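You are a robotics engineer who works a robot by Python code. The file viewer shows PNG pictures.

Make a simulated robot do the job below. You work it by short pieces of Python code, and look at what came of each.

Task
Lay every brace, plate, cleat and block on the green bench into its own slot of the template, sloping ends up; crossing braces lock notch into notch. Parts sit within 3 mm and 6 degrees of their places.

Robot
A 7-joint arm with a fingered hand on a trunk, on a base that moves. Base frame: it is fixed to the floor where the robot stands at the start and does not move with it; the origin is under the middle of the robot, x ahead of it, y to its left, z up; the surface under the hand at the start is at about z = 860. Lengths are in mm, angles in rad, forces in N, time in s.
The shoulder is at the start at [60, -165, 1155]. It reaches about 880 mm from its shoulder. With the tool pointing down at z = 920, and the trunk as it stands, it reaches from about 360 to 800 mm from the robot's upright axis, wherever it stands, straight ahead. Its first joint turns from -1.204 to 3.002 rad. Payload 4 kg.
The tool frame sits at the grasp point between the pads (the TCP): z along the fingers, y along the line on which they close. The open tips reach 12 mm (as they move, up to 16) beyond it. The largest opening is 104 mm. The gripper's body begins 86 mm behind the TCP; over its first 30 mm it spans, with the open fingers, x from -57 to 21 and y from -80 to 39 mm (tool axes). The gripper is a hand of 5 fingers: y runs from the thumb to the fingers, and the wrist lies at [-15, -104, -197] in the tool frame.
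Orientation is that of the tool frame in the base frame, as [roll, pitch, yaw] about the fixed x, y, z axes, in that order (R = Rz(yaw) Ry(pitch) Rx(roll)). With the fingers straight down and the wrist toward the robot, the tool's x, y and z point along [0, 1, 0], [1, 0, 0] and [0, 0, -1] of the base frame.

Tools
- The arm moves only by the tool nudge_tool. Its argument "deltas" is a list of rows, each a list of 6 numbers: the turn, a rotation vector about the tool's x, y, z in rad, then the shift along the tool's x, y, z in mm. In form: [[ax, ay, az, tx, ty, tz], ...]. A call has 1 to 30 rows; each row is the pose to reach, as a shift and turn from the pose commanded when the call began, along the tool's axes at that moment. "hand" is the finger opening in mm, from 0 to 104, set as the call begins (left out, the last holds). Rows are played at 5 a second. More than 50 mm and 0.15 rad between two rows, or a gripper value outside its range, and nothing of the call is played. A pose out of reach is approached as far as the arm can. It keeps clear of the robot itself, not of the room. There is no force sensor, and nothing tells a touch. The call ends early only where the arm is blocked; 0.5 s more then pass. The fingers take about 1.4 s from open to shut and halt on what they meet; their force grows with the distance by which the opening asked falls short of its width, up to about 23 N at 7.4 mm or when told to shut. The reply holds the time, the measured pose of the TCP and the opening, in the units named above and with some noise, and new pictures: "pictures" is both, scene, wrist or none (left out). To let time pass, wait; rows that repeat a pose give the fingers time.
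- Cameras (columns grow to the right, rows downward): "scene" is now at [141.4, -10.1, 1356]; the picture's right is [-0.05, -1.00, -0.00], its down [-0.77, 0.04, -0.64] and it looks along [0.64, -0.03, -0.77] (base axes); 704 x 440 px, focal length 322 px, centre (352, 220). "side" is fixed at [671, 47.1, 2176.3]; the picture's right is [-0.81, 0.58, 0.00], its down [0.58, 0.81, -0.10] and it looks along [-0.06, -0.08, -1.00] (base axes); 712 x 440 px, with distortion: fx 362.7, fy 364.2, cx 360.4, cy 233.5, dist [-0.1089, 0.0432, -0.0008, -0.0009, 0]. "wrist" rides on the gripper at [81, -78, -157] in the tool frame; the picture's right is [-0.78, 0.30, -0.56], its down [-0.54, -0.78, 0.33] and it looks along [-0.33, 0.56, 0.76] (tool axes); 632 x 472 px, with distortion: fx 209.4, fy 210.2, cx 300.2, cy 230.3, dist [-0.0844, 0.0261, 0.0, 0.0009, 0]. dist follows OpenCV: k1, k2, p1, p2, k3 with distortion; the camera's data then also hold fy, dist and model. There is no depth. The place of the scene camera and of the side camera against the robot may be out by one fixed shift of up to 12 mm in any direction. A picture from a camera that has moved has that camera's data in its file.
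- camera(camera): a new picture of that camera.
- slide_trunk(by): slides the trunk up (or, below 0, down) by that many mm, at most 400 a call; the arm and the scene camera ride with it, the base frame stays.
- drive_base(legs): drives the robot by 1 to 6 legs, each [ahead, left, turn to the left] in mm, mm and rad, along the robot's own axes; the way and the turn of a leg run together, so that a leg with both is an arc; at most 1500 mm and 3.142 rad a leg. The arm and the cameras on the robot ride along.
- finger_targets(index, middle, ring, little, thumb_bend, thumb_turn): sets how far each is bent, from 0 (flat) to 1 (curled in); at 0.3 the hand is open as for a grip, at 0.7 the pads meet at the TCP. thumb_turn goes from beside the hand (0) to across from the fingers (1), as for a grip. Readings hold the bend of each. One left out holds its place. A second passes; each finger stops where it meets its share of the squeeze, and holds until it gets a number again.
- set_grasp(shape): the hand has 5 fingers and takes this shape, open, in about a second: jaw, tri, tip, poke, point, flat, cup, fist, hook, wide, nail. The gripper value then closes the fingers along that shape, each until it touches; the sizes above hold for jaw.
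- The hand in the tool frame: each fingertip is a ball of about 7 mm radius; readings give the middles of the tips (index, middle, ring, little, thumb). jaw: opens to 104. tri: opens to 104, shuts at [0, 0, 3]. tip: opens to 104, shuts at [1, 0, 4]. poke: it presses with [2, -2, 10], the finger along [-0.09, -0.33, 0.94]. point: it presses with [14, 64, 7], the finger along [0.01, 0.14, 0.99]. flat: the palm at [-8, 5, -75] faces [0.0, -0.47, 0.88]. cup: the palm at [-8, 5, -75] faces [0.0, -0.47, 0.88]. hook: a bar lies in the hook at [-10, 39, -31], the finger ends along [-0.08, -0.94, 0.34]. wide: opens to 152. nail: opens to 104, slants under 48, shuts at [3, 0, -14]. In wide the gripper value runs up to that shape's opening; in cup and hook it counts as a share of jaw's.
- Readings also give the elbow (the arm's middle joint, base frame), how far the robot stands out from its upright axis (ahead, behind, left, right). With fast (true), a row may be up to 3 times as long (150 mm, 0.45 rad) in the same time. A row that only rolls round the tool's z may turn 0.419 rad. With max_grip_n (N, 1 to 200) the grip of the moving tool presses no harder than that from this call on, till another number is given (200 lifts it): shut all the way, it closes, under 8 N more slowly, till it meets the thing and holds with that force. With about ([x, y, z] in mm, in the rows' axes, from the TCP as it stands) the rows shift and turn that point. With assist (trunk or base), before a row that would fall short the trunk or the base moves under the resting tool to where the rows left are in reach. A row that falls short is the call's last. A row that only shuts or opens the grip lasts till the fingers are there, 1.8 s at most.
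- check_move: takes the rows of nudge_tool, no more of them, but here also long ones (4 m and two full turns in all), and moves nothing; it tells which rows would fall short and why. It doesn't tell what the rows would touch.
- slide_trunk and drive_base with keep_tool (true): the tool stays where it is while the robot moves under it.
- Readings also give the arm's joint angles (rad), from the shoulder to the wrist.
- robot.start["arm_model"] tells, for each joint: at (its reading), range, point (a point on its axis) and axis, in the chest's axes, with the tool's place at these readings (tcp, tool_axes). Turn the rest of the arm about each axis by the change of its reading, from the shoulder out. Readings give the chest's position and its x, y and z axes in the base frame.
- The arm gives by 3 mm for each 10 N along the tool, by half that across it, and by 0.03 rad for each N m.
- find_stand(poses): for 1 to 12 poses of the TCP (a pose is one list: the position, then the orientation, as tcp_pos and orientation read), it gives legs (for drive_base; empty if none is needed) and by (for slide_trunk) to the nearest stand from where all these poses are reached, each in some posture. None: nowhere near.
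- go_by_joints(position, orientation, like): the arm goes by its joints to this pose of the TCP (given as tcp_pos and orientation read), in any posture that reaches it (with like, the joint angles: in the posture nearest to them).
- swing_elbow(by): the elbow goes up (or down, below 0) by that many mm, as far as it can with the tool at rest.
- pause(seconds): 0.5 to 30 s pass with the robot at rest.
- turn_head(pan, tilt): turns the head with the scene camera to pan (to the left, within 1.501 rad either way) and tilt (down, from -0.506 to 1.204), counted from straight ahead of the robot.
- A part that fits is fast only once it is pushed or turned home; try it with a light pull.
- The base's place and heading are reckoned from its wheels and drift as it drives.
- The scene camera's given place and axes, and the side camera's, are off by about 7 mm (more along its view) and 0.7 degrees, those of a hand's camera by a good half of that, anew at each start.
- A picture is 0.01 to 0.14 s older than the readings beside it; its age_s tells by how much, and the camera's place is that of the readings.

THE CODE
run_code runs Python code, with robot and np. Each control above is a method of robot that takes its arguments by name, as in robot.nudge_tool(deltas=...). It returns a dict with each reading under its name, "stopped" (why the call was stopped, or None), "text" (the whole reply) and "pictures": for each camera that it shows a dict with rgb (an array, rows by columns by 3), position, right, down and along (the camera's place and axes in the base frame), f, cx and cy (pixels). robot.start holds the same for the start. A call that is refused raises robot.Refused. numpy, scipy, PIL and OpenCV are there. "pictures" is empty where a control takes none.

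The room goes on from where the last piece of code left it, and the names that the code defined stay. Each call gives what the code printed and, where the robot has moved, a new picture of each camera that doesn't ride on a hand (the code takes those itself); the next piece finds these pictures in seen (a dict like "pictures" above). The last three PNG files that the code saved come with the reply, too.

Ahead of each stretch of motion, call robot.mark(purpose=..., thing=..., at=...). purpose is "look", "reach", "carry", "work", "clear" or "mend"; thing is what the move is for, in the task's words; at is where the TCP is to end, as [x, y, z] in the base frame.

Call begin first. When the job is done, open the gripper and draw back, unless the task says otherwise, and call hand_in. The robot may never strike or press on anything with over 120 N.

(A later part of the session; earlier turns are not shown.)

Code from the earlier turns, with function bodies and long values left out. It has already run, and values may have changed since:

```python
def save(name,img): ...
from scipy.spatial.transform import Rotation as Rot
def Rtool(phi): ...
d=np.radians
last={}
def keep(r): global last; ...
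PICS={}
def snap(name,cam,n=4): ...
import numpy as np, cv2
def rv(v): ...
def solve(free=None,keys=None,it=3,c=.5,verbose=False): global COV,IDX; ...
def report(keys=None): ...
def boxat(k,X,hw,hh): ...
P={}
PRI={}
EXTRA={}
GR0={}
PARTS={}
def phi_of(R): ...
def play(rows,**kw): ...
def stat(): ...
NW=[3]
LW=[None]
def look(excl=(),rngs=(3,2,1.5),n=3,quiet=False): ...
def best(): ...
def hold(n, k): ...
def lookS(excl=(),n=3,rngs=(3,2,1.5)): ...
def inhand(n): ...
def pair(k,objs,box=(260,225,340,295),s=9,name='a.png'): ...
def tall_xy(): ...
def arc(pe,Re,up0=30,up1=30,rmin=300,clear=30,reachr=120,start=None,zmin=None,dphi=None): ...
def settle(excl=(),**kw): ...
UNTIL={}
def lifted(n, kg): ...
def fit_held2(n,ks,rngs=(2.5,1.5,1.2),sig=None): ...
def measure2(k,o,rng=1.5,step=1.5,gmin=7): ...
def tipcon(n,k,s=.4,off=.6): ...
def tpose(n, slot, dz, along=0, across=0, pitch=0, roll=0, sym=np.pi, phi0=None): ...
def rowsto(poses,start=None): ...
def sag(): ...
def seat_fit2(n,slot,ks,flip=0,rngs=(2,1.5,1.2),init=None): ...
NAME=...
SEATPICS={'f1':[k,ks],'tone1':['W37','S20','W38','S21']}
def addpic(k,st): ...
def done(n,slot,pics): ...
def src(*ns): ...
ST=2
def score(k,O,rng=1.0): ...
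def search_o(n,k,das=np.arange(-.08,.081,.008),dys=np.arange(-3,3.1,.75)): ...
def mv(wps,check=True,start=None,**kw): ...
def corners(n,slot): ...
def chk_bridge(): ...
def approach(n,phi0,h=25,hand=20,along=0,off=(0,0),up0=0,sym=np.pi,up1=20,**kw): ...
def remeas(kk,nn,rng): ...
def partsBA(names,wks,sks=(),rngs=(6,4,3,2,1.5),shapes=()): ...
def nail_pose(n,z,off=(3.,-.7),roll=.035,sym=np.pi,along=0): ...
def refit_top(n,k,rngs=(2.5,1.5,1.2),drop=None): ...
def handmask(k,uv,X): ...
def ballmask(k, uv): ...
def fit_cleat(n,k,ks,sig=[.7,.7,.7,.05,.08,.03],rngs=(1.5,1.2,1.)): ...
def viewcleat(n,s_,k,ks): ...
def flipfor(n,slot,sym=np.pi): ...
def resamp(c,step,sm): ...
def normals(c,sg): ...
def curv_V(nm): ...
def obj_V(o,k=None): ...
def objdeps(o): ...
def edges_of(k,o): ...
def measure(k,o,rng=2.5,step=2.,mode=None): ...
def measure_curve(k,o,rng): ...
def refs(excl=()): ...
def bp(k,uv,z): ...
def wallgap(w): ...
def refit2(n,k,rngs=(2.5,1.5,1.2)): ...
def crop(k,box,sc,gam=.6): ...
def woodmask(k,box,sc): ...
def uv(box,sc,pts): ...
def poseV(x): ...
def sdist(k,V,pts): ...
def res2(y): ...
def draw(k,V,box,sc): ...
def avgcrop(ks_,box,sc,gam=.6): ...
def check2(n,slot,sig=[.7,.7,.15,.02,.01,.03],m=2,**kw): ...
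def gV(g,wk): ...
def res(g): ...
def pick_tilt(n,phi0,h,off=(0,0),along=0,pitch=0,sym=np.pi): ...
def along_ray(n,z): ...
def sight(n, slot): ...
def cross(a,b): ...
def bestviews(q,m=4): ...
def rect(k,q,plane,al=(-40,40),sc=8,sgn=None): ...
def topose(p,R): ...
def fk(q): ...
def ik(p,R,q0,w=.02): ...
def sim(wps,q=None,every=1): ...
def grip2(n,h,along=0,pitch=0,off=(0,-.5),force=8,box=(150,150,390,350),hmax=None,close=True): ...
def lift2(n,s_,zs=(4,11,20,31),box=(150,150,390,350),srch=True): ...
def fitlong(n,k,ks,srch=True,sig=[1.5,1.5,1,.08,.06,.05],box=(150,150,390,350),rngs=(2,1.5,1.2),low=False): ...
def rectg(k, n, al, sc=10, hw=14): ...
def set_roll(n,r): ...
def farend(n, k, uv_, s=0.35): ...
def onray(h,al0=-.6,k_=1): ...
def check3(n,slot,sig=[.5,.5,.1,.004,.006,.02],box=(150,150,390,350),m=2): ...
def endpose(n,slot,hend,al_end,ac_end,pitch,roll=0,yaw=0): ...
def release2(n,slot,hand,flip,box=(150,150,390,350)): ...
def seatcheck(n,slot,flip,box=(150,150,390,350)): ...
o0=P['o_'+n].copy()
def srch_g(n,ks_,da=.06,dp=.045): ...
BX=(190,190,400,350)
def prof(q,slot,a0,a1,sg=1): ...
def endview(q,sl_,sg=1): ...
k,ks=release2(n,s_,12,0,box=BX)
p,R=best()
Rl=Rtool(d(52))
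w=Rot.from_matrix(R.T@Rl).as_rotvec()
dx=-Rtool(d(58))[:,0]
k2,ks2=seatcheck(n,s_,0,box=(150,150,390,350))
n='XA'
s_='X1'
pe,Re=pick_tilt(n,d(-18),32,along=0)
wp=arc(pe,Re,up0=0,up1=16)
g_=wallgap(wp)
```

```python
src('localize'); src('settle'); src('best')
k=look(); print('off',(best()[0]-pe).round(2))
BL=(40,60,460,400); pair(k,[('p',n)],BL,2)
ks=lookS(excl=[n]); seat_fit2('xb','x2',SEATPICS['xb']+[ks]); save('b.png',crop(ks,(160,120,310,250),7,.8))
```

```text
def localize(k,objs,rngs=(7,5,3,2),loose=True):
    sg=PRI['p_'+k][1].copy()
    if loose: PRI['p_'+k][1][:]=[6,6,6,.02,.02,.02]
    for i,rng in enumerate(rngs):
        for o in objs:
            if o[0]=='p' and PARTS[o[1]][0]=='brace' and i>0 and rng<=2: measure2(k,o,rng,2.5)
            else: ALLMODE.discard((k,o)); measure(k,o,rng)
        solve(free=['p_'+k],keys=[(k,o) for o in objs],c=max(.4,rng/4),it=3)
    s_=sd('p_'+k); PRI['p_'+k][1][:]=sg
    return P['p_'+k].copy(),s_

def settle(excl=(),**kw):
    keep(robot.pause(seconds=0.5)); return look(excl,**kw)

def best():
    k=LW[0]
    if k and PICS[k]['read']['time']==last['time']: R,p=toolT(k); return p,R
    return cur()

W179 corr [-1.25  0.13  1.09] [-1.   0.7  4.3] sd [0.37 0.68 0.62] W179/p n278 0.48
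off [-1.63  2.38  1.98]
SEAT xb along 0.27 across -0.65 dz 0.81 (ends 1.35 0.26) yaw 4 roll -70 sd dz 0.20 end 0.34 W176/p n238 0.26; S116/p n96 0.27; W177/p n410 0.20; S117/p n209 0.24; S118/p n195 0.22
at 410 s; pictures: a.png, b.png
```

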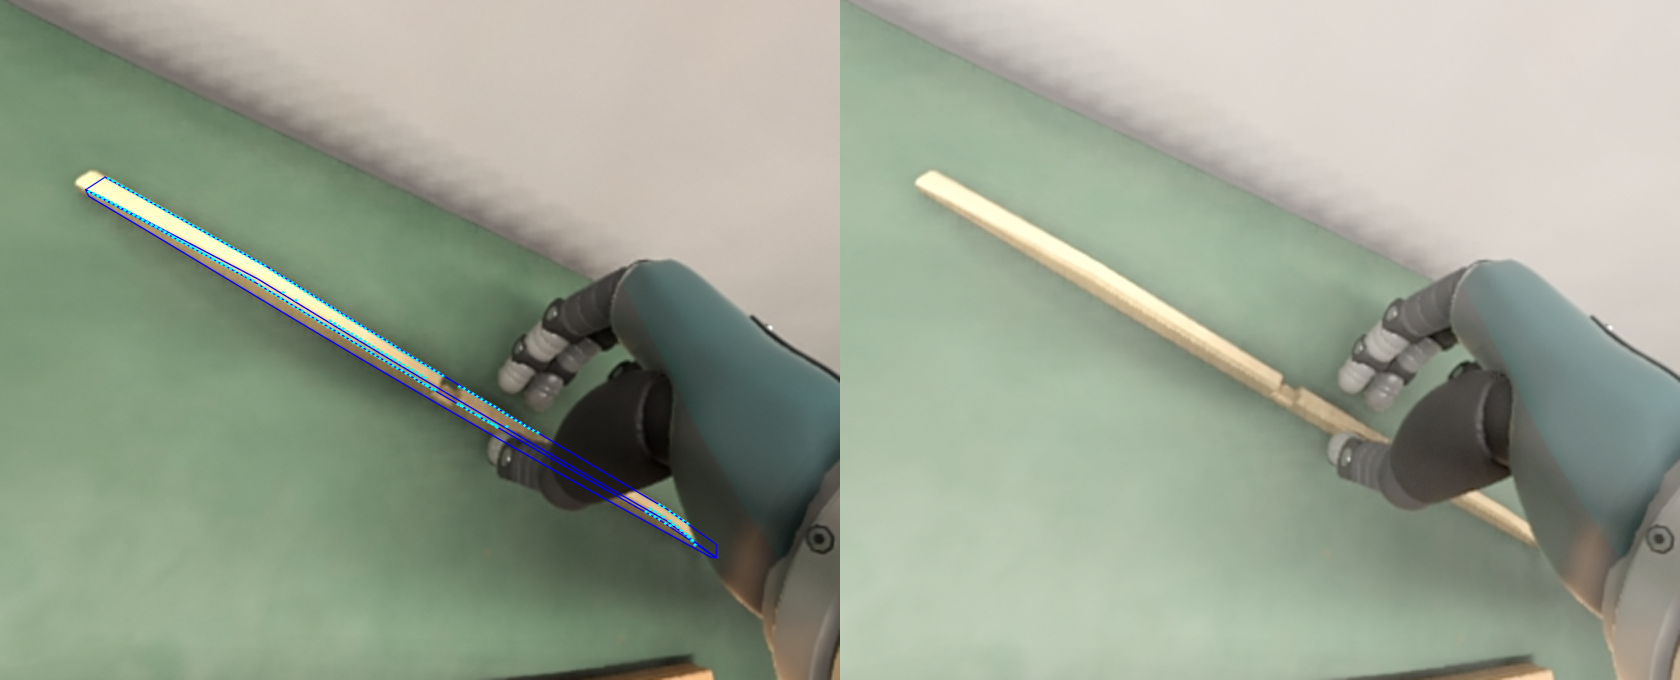

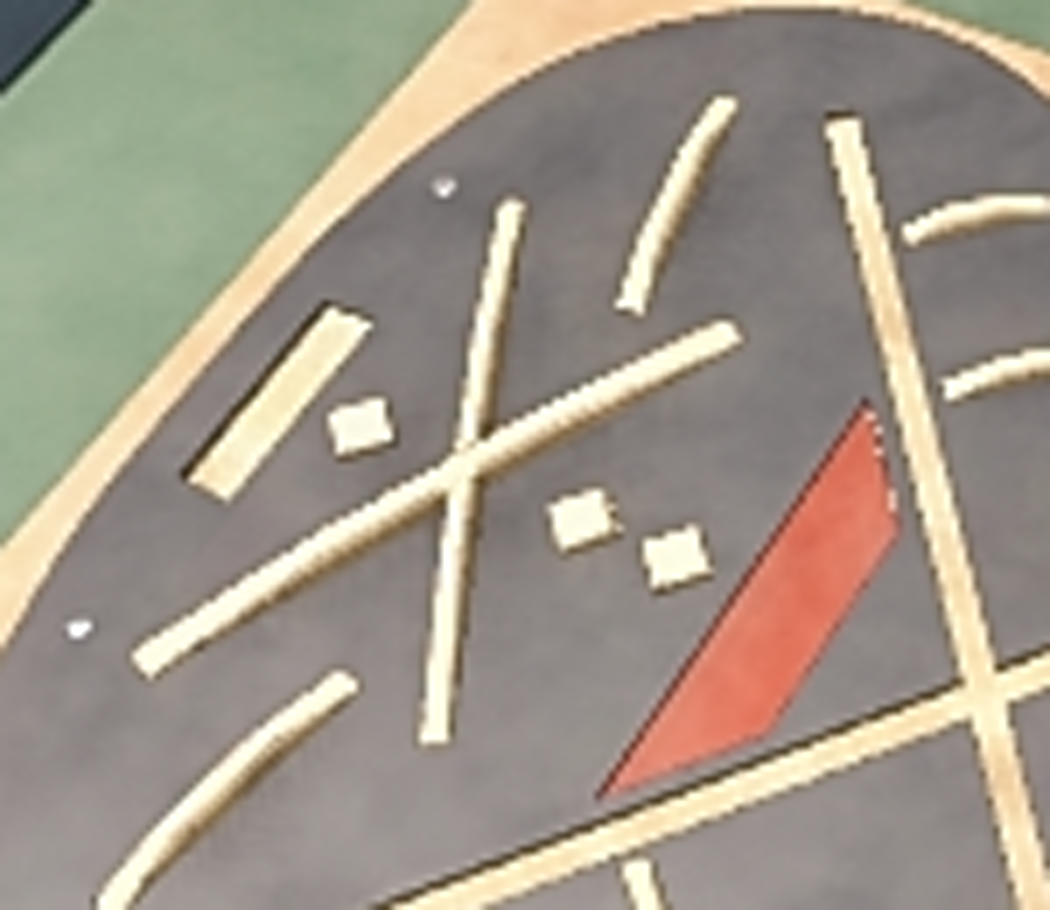

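```python
o0=P['o_'+n].copy(); u=np.array([np.cos(o0[2]),np.sin(o0[2])])
PRI['p_'+k][0][:]=[-1,-2.7,.8,0,0,.003]; PRI['p_'+k][1][:]=[1,1,1,.002,.002,.003]; P['p_'+k][:]=PRI['p_'+k][0]
O=('p',n)
def tryal(a):
    P['o_'+n][:]=o0; P['o_'+n][:2]+=a*u; return score(k,O,1.5)
print([(a,round(tryal(a))) for a in range(0,10)])
P['o_'+n][:]=o0; P['o_'+n][:2]+=4*u; PRI['o_'+n][0][:]=P['o_'+n]; PRI['o_'+n][1][:3]=[3,3,.01]
for r_ in (4,2.5,1.5,1.2):
    measure2(k,O,r_,1.5); measure2(ks,O,min(r_,2),1.5); solve(free=['o_'+n,'p_'+k],keys=[(k,O),(ks,O)],c=.5)
report([(k,O),(ks,O)]); print(P['o_'+n]-o0,P['p_'+k],best()[0]-pe)
pair(k,[O],BL,2); save('b.png',np.hstack([rect(k,n,'top',(-10,70),8),rect(k,n,'side',(-10,70),8)])); pair(ks,[O],(340,80,490,180),5,'c.png')
```

```text
[(0, 103), (1, 102), (2, 109), (3, 105), (4, 106), (5, 109), (6, 111), (7, 116), (8, 120), (9, 125)]
W179/p n467 0.34; S118/p n263 0.42
[1.679 2.581 0.002 0.    0.    0.   ] [-2.46  -2.629  3.185  0.001 -0.     0.005] [-2.85  -0.382  4.063]
at 410 s; pictures: a.png, b.png, c.png
```

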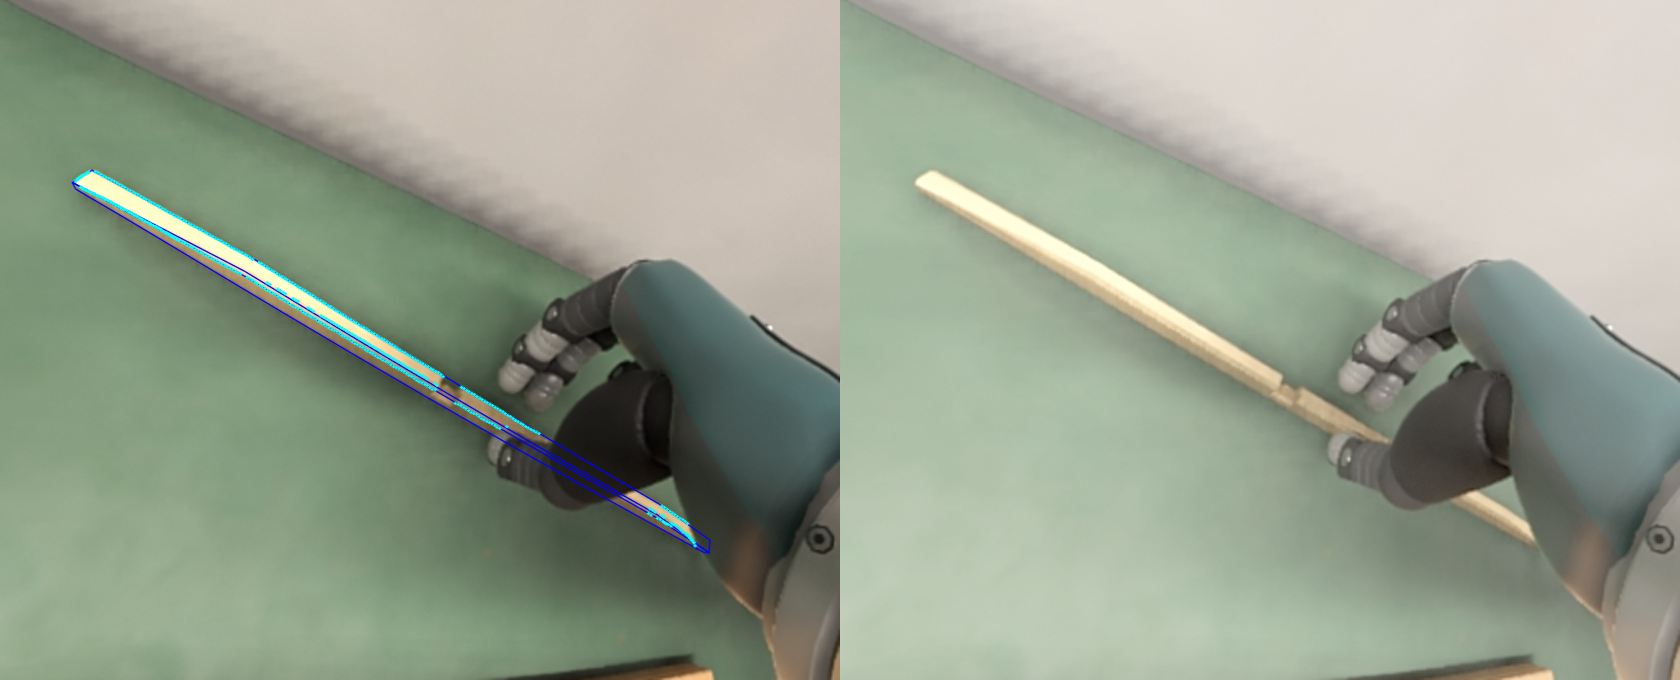

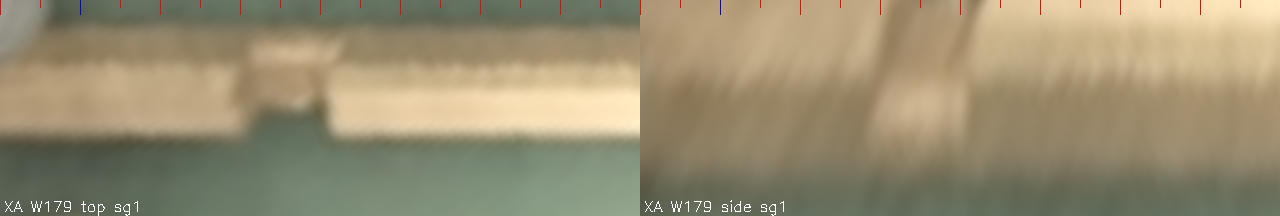

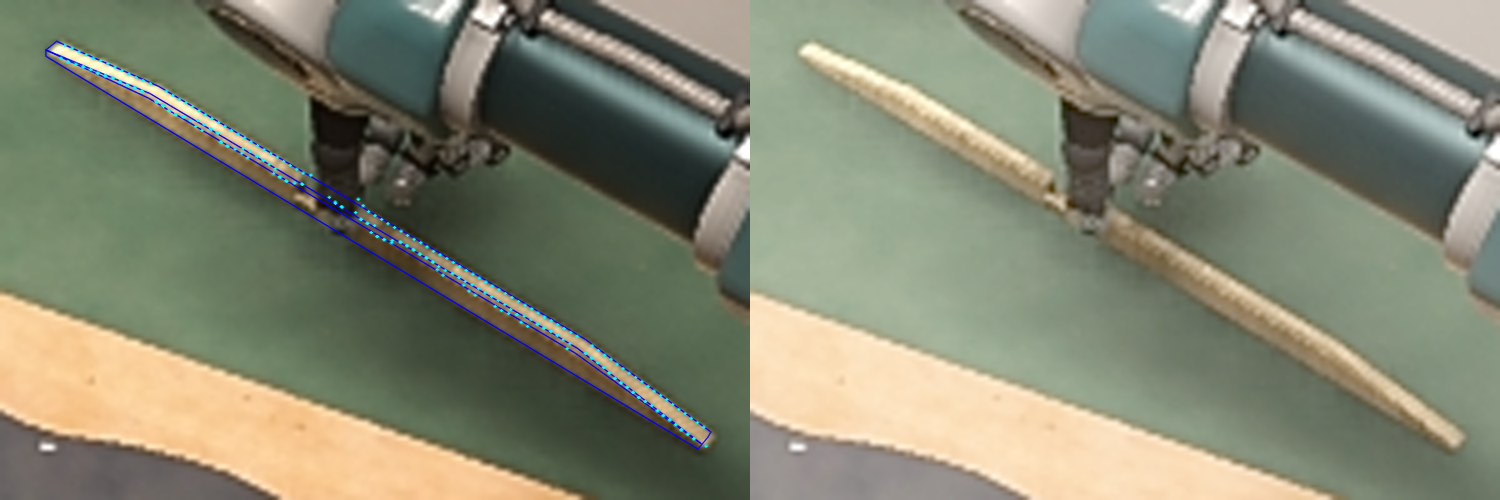

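```python
P['o_'+n][:2]-=2.0*u; PRI['o_'+n][0][:]=P['o_'+n]
def loc_on(k,n,z=None,al=None):
    O=('p',n); PRI['p_'+k][0][:]=P['p_'+k]; PRI['p_'+k][1][:]=[3,3,.05,.002,.002,.004]
    if z is not None: P['p_'+k][2]=PRI['p_'+k][0][2]=z
    for r_ in (4,2.5,1.5,1.2): measure2(k,O,r_,1.5); solve(free=['p_'+k],keys=[(k,O)],c=.5)
    report([(k,O)]); print('corr',P['p_'+k].round(3))
P['p_'+k][:2]+=[1.2,-1.5]; loc_on(k,n,z=-.3); save('b.png',np.hstack([rect(k,n,'top',(-10,70),8),rect(k,n,'top',(130,210),8)]))
pe,Re=pick_tilt(n,d(-18),14.2,off=(0,-.5),along=0); print(pe-best()[0])
mv([(pe+[0,0,6],Re),(pe,Re)],vmax=7,rad=0); stat(); print(sag())
keep(robot.pause(seconds=.5)); NW[0]+=1; k2='W%d'%NW[0]; snap(k2,'wrist',3); addpic(k2,ST); LW[0]=k2; P['p_'+k2][:]=P['p_'+k]; loc_on(k2,n,z=-.3); k=k2; print(best()[0]-pe)
pair(k,[('p',n)],BL,2); save('c.png',np.hstack([rect(k,n,'top',(-10,70),8),rect(k,n,'top',(130,210),8)]))
```

```text
W179/p n470 0.43
corr [-0.969 -3.287 -0.284  0.002 -0.002  0.007]
[  2.885   1.567 -18.395]
4 rows
t 412.1 tcp [966.8 243.  874.8] phi -18.47 zaxis [ 0.002 -0.   ] open 17.8 q [ 1.06  0.55 -1.25  1.21  0.5  -1.42  1.56] elbow [709.6, -19.8, 1116.4]
  tips [[7.3, 16.0, 4.2], [-9.6, 16.2, 3.7], [-25.6, -6.8, -55.6], [-37.1, -8.1, -62.5], [-0.3, -17.1, 3.2]]
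[-0.323 -0.477 -0.224]
W180/p n526 0.52
corr [-1.763 -3.11  -0.277  0.004 -0.004  0.007]
[-0.615  0.101  1.298]
at 413 s; pictures: scene, side, b.png, a.png, c.png
```

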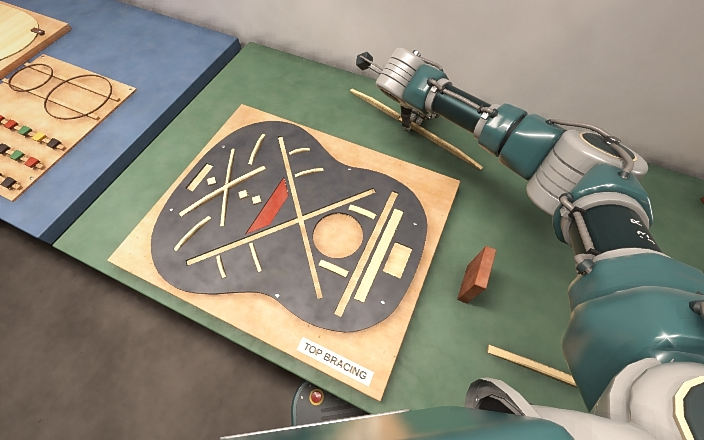

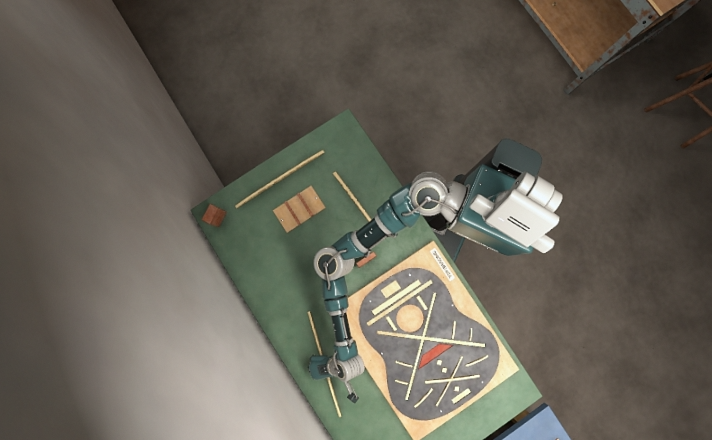

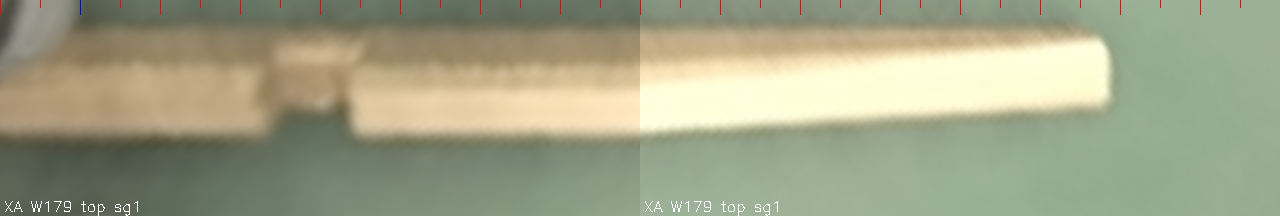

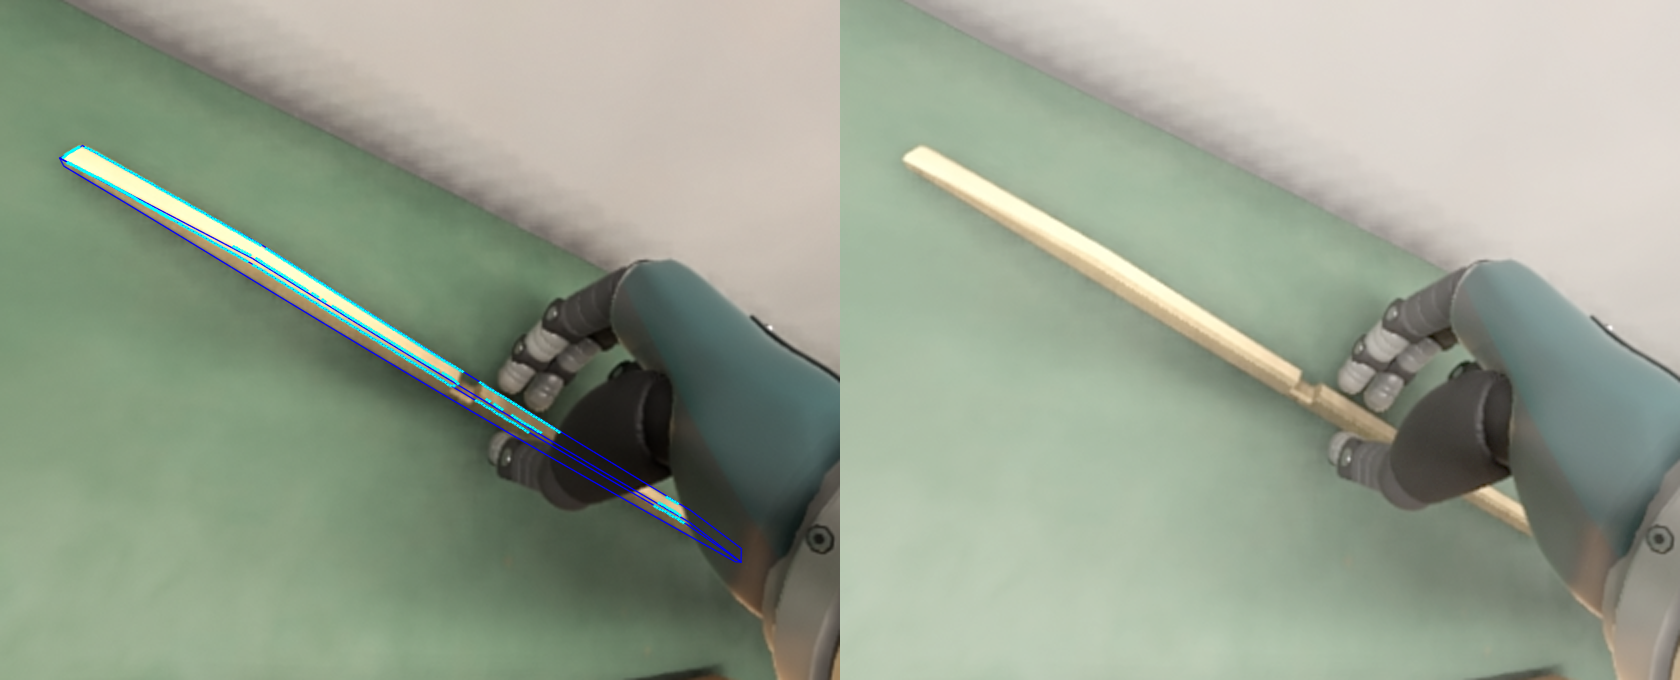

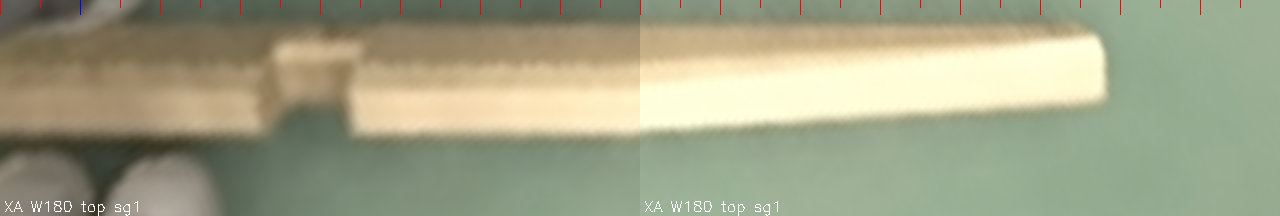

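```python
p,R=best(); play(rowsto([(p+[.4,0,-1.0],R)])); s0=sag()
play([[0,0,0,0,0,0]],hand=0,max_grip_n=8); stat(); print('sag',s0.round(1),sag().round(1))
def snapW(kprev):
    NW[0]+=1; k2='W%d'%NW[0]; snap(k2,'wrist',3); addpic(k2,ST); LW[0]=k2; P['p_'+k2][:]=P['p_'+kprev]; return k2
kg=snapW(k); o=P['o_'+n].copy(); PRI['o_'+n][0][:]=o; PRI['o_'+n][1][:3]=[1.5,1.5,.06]
search_o(n,kg,das=np.arange(-.06,.061,.005),dys=np.arange(-3,3.1,.75)); refit2(n,kg,(2,1.5,1.2)); hold(n,kg)
print('in hand',P['g_'+n][:3],Rot.from_matrix(GR0[n]).as_euler('xyz')); pair(kg,[('p',n)],BL,2,'b.png'); lifted(n,kg); P['o_'+n][:]=o
```

```text
t 414.8 tcp [967.6 242.2 874.6] phi -18.47 zaxis [ 0.002 -0.   ] open 2.8 q [ 1.06  0.54 -1.25  1.21  0.5  -1.41  1.56] elbow [710.1, -20.1, 1116.1]
  tips [[9.1, 8.2, 4.0], [-9.2, 8.3, 4.3], [-25.5, -6.9, -61.2], [-36.0, -8.0, -66.0], [0.4, -11.5, 3.3]]
sag [-0.  -1.5  0.6] [ 0.5 -0.7  0.4]
[[276.879   0.02    0.   ]
 [267.32    0.015   0.75 ]
 [242.352   0.025  -0.75 ]
 [232.362   0.03   -1.5  ]]
refit XA [-0.463 -0.784 -0.001] W181/p n466 0.46
in hand [-1.083 -0.859 12.741] [-3.137 -0.007 -0.017]
at 415 s; pictures: scene, side, b.png
```

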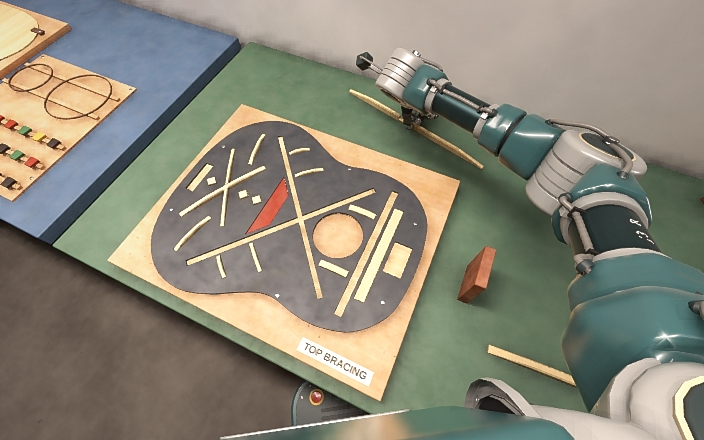

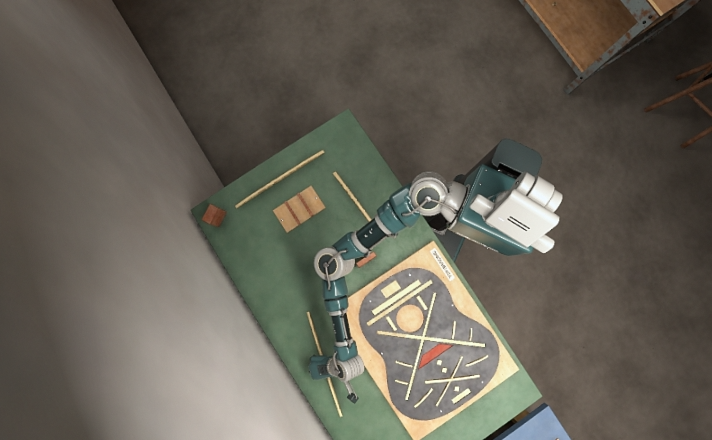

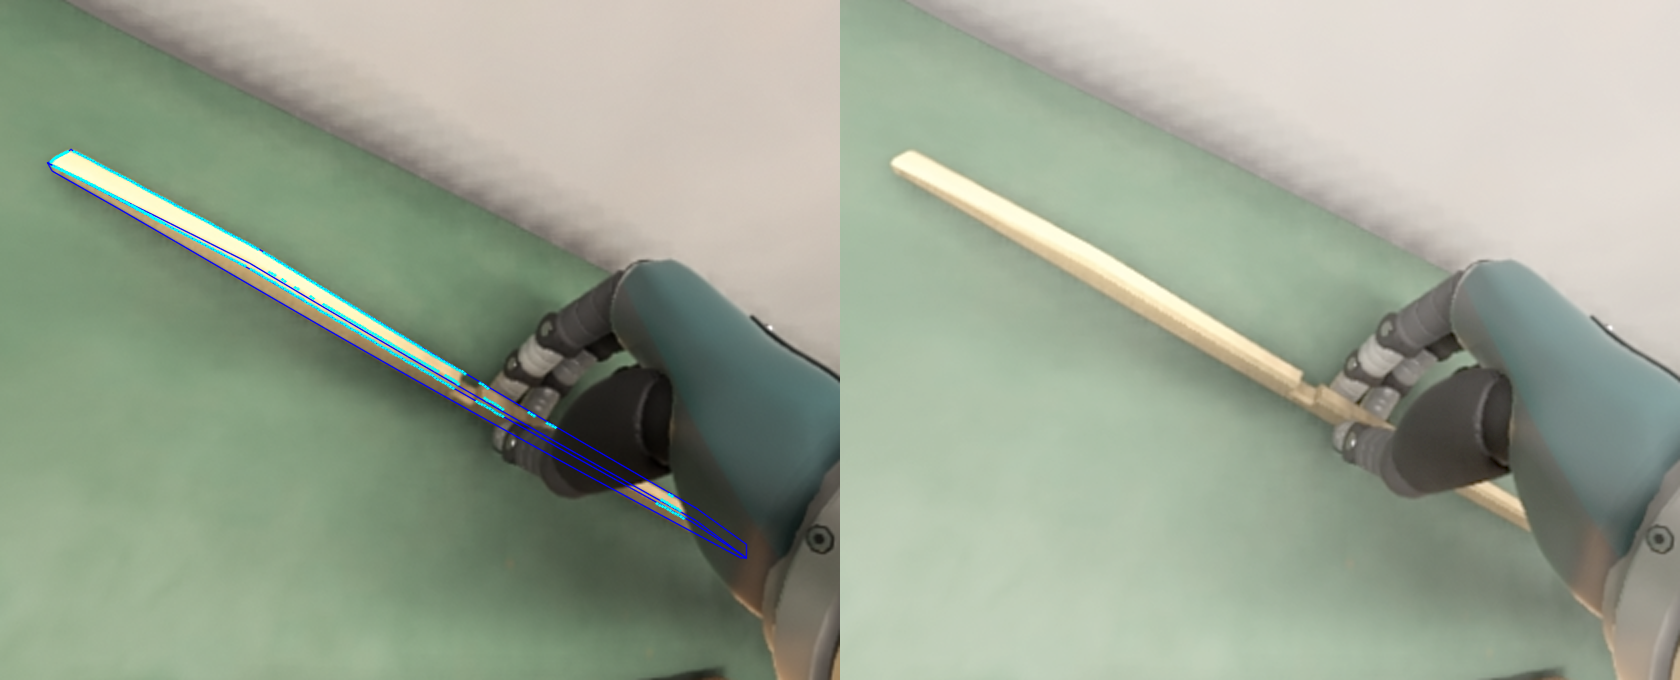

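```python
robot.mark(purpose='carry',thing=NAME[n],at=[*P['s_'+s_][:2],895])
p,R=best(); play(rowsto([(p+[-.1*z*z/40,0,z],R) for z in (3,9,18,29,38,42)])); stat(); keep(robot.pause(seconds=.5))
k=snapW(kg); ks=lookS()
srch_g(n,[k,ks],da=.05,dp=.03); tipcon(n,k,s=.7); fit_held2(n,[k,ks],sig=[1,1.5,1,.03,.03,.05]); EXTRA.pop(('tipcon',n)); pair(k,[('g',n)],BL,2)
pair(ks,[('g',n)],(335,65,495,175),5,'c.png')
```

```text
t 416.5 tcp [962.5 243.4 915.7] phi -18.47 zaxis [ 0.002 -0.   ] open 2.4 q [ 1.11  0.57 -1.24  1.29  0.53 -1.5   1.54] elbow [716.6, -25.6, 1135.0]
  tips [[10.2, 7.4, 4.7], [-7.8, 9.2, 3.9], [-25.0, -5.0, -65.0], [-35.4, -5.7, -70.1], [0.4, -11.5, 3.3]]
[[424.135   0.02   -0.03   -1.   ]
 [423.575   0.      0.      0.   ]
 [405.862  -0.01    0.015   0.   ]
 [363.041   0.     -0.015   1.   ]]
in hand [-2.16 -2.24 12.7 ] rot [ 49. -42.   7.] sd [0.73 0.25 0.31] [8. 3. 2.] W182/g n514 0.31; S119/g n327 0.65
at 417 s; pictures: scene, side, a.png, c.png
```

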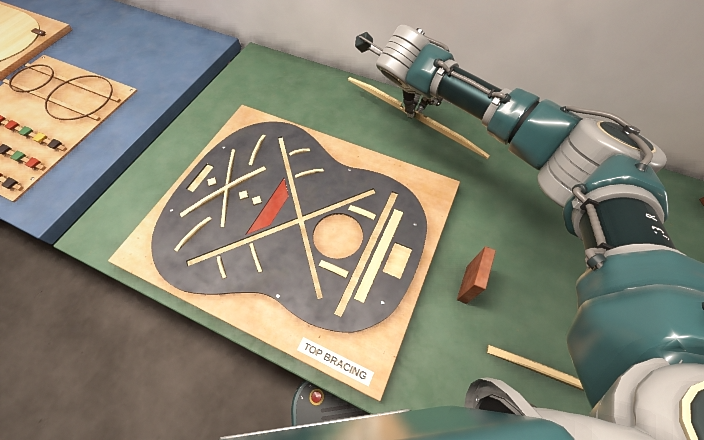

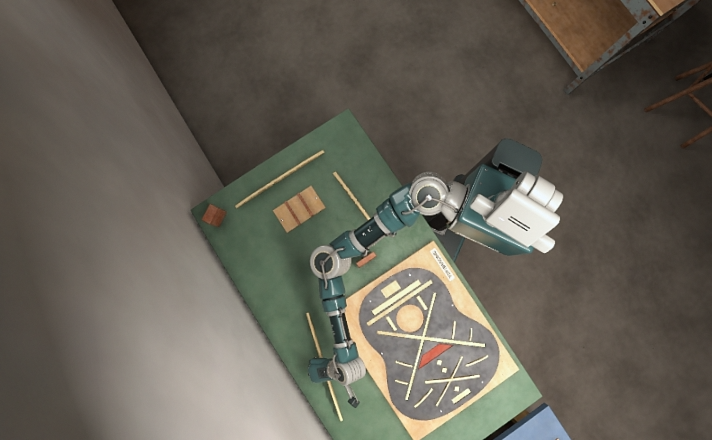

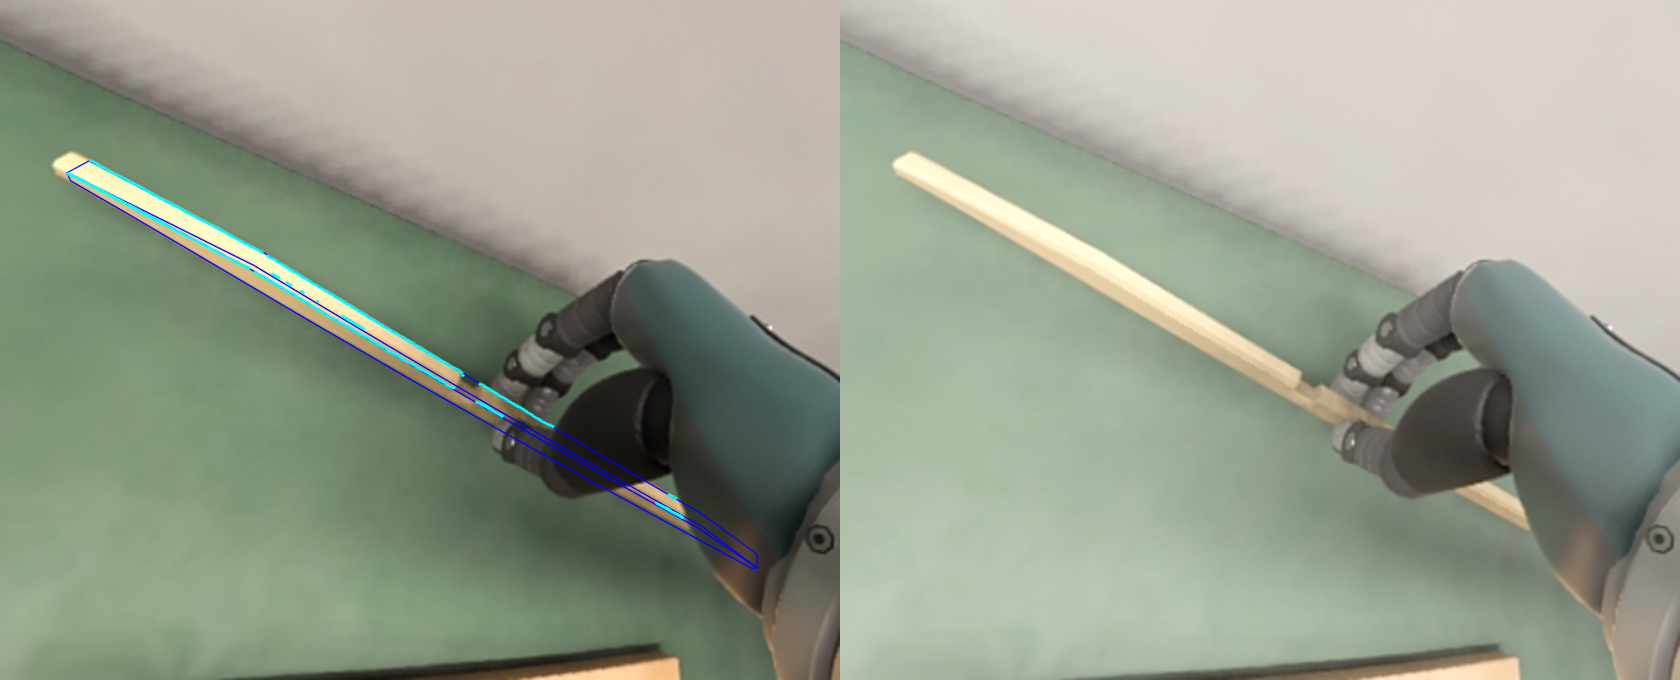

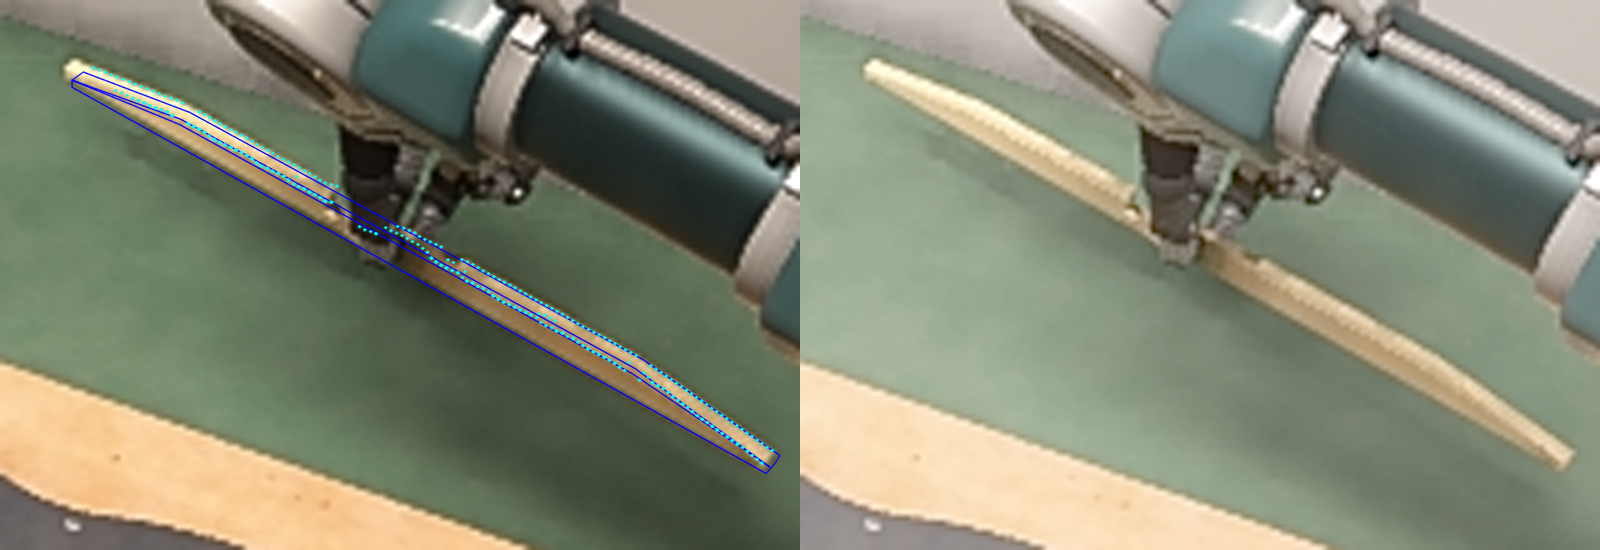

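```python
P['g_'+n][:]=[-1.083,-.859,12.741,0,0,0]
tipcon(n,k,s=.7); fit_held2(n,[k],rngs=(3,2,1.5,1.2),sig=[.3,1.,.3,.02,.02,.03]); EXTRA.pop(('tipcon',n)); pair(ks,[('g',n)],(335,65,495,175),5,'c.png')
PIT=.015
pe,Re=tpose(n,s_,4+24,0,0,PIT,0,phi0=d(129)); print(pe,np.degrees(phi_of(Re)))
wp=arc(pe,Re,up0=0,up1=12,zmin=938,reachr=100)
def sweep(n,wp,start=None):
    Rg,tg=inhand(n); L=P['h_'+PARTS[n][1]][0]/2; p0,R0=start or best(); W=[(p0,R0)]+list(wp); out=[]
    for (a,A),(b,B) in zip(W[:-1],W[1:]):
        for t in (.5,1):
            R=A@rv(t*Rot.from_matrix(A.T@B).as_rotvec()); c=a+(b-a)*t+R@tg; X=c+np.linspace(-L,L,41)[:,None]*(R@Rg[:,0])
            wall=np.min(1076+.032*X[:,1]-X[:,0]); tl=[]
            for xy,top in tall_xy():
                dd=np.linalg.norm(X[:,:2]-xy,axis=1)-40; tl.append(np.min(np.maximum(dd,X[:,2]-top)))
            base=np.min(np.linalg.norm(X[:,:2]-np.array(last['chest position'][:2]),axis=1))
            out.append([*c,wall,*tl,base,X[:,2].min()])
    return np.array(out)
print(sweep(n,wp).round()[::2]); print(wallgap(wp))
```

```text
in hand [-0.72 -2.19 13.23] rot [ 66. -12.  -9.] sd [0.28 0.19 0.28] [8. 3. 1.] W182/g n534 0.38
[645.664 385.363 920.941] 128.382994632906
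[[953. 252. 914.  98. 248. 452. 645. 912.]
 [941. 278. 926. 135. 280. 470. 673. 924.]
 [925. 303. 928. 110. 312. 499. 684. 926.]
 [905. 327. 930.  93. 339. 536. 672. 928.]
 [881. 348. 933.  83. 357. 579. 637. 930.]
 [854. 366. 935.  81. 366. 626. 587. 933.]
 [824. 380. 936.  90. 366. 673. 534. 934.]
 [792. 389. 936. 107. 356. 721. 480. 934.]
 [760. 393. 934. 134. 338. 767. 427. 932.]
 [728. 393. 931. 169. 311. 808. 376. 929.]
 [697. 388. 927. 211. 278. 824. 330. 925.]
 [665. 385. 922. 263. 246. 816. 293. 920.]
 [647. 385. 914. 293. 234. 805. 278. 911.]]
[ 77.  85.  95. 113. 138. 169. 206. 247. 283. 300. 319. 343. 343.]
at 417 s; pictures: c.png
```

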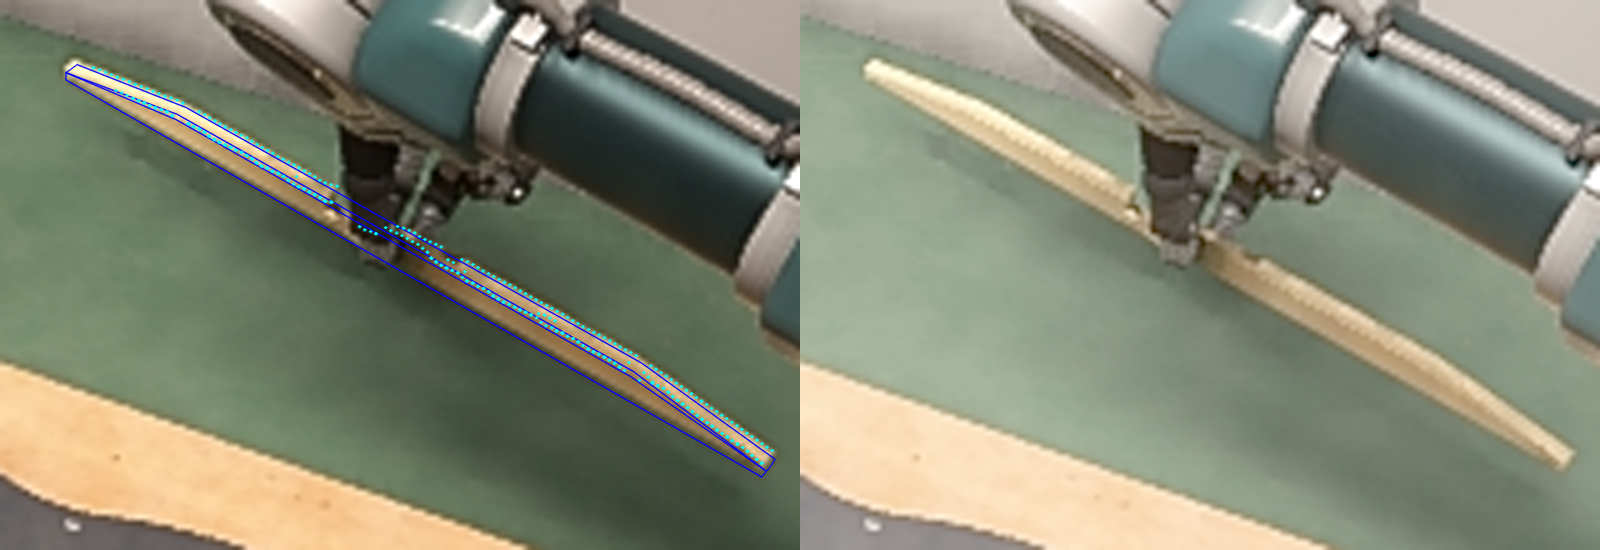

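```python
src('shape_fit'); print(PRI['h_XA'],PRI['h_XB'],PRI['h_T'],PRI['h_xa'])
save('a.png',np.vstack([rectg(q,n,(35,205),sc=8) for q in ('W181','W182')]))
```

```text
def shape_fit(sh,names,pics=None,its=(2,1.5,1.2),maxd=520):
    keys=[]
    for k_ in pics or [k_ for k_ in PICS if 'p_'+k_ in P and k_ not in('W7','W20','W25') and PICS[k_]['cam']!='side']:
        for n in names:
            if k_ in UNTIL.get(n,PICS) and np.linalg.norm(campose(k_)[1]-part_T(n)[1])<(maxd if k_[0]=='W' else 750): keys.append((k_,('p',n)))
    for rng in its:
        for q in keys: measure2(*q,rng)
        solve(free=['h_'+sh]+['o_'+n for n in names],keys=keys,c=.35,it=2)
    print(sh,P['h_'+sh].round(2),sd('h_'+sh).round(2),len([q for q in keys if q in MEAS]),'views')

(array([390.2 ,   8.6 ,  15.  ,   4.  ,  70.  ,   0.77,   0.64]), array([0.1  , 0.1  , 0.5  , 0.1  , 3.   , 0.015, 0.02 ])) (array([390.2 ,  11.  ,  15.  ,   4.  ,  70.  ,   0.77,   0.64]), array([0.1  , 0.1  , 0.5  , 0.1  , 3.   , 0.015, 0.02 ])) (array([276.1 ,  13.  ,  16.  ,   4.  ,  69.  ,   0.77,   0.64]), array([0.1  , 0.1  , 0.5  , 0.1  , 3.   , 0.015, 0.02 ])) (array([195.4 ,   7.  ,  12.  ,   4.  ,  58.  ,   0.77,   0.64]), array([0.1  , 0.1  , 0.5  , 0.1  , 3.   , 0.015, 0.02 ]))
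at 417 s; pictures: a.png
```

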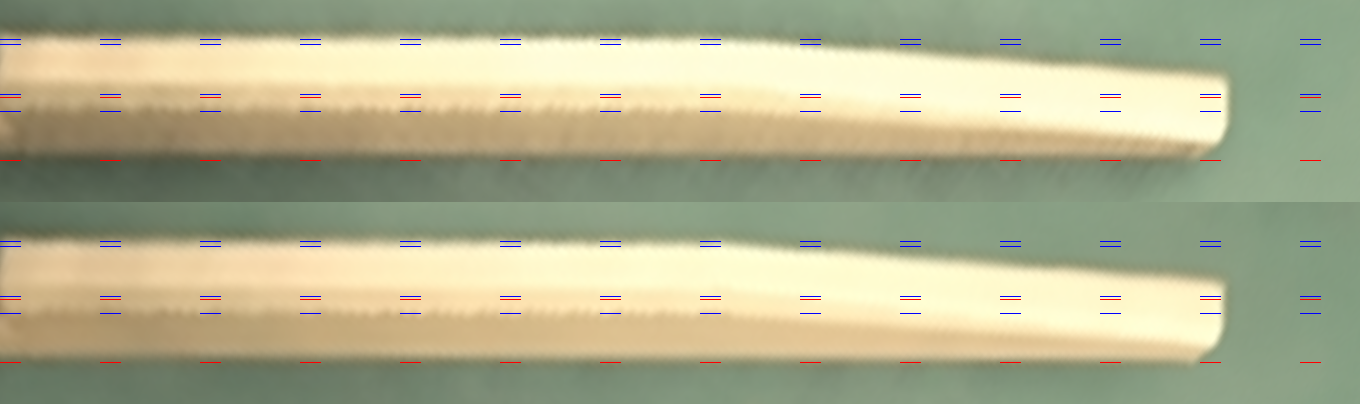

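```python
P['h_XA'][:]=[390.2,8.6,15.0,4.05,69.3,.775,.66]; PRI['h_XA'][0][:]=P['h_XA']; PRI['h_XA'][1][:]=[.01,.05,.3,.1,2,.015,.02]
P['g_'+n][:]=[-1.083,-.859,12.741,0,-.01,0]; PRI['g_'+n][0][:]=P['g_'+n]; PRI['g_'+n][1][:]=[.3,1,.3,.004,.02,.03]
for r_ in (3,2,1.5,1.2): measure2(k,('g',n),r_,1.2); solve(free=['g_'+n,'h_XA'],keys=[(k,('g',n))],c=.4)
report([(k,('g',n))]); print(P['h_XA'],P['g_'+n])
pe,Re=tpose(n,s_,4+24,0,0,PIT,0,phi0=d(129)); wp=arc(pe,Re,up0=0,up1=12,zmin=938,reachr=100); sw=sweep(n,wp); assert sw[:,3].min()>50 and wallgap(wp).min()>40
mv(wp); stat()
k=settle(excl=[s_]); ks=lookS(excl=[s_]); pair(k,[('g',n)],BL,2); pair(ks,[('g',n)],(255,115,345,315),4,'c.png')
```

```text
W182/g n600 0.15
[390.2     8.442  15.703   3.938  69.388   0.799   0.652] [-0.985 -1.121 12.926  0.008 -0.004  0.003]
30 rows
t 423.5 tcp [650.5 393.6 922.3] phi 127.35 zaxis [-0.013  0.003] open 2.9 q [ 1.11  0.5  -1.36  1.62  1.6  -1.06 -0.74] elbow [713.4, -1.5, 1125.7]
  tips [[9.3, 7.7, 3.4], [-7.8, 9.2, 3.9], [-25.0, -3.8, -66.2], [-38.0, -4.5, -69.9], [0.3, -10.4, 2.8]]
W183 corr [-0.39 -4.24 -1.85] [-1.4  5.   0.7] sd [0.08 0.04 0.08] W183/s n612 0.13
at 424 s; pictures: scene, side, a.png, c.png
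```

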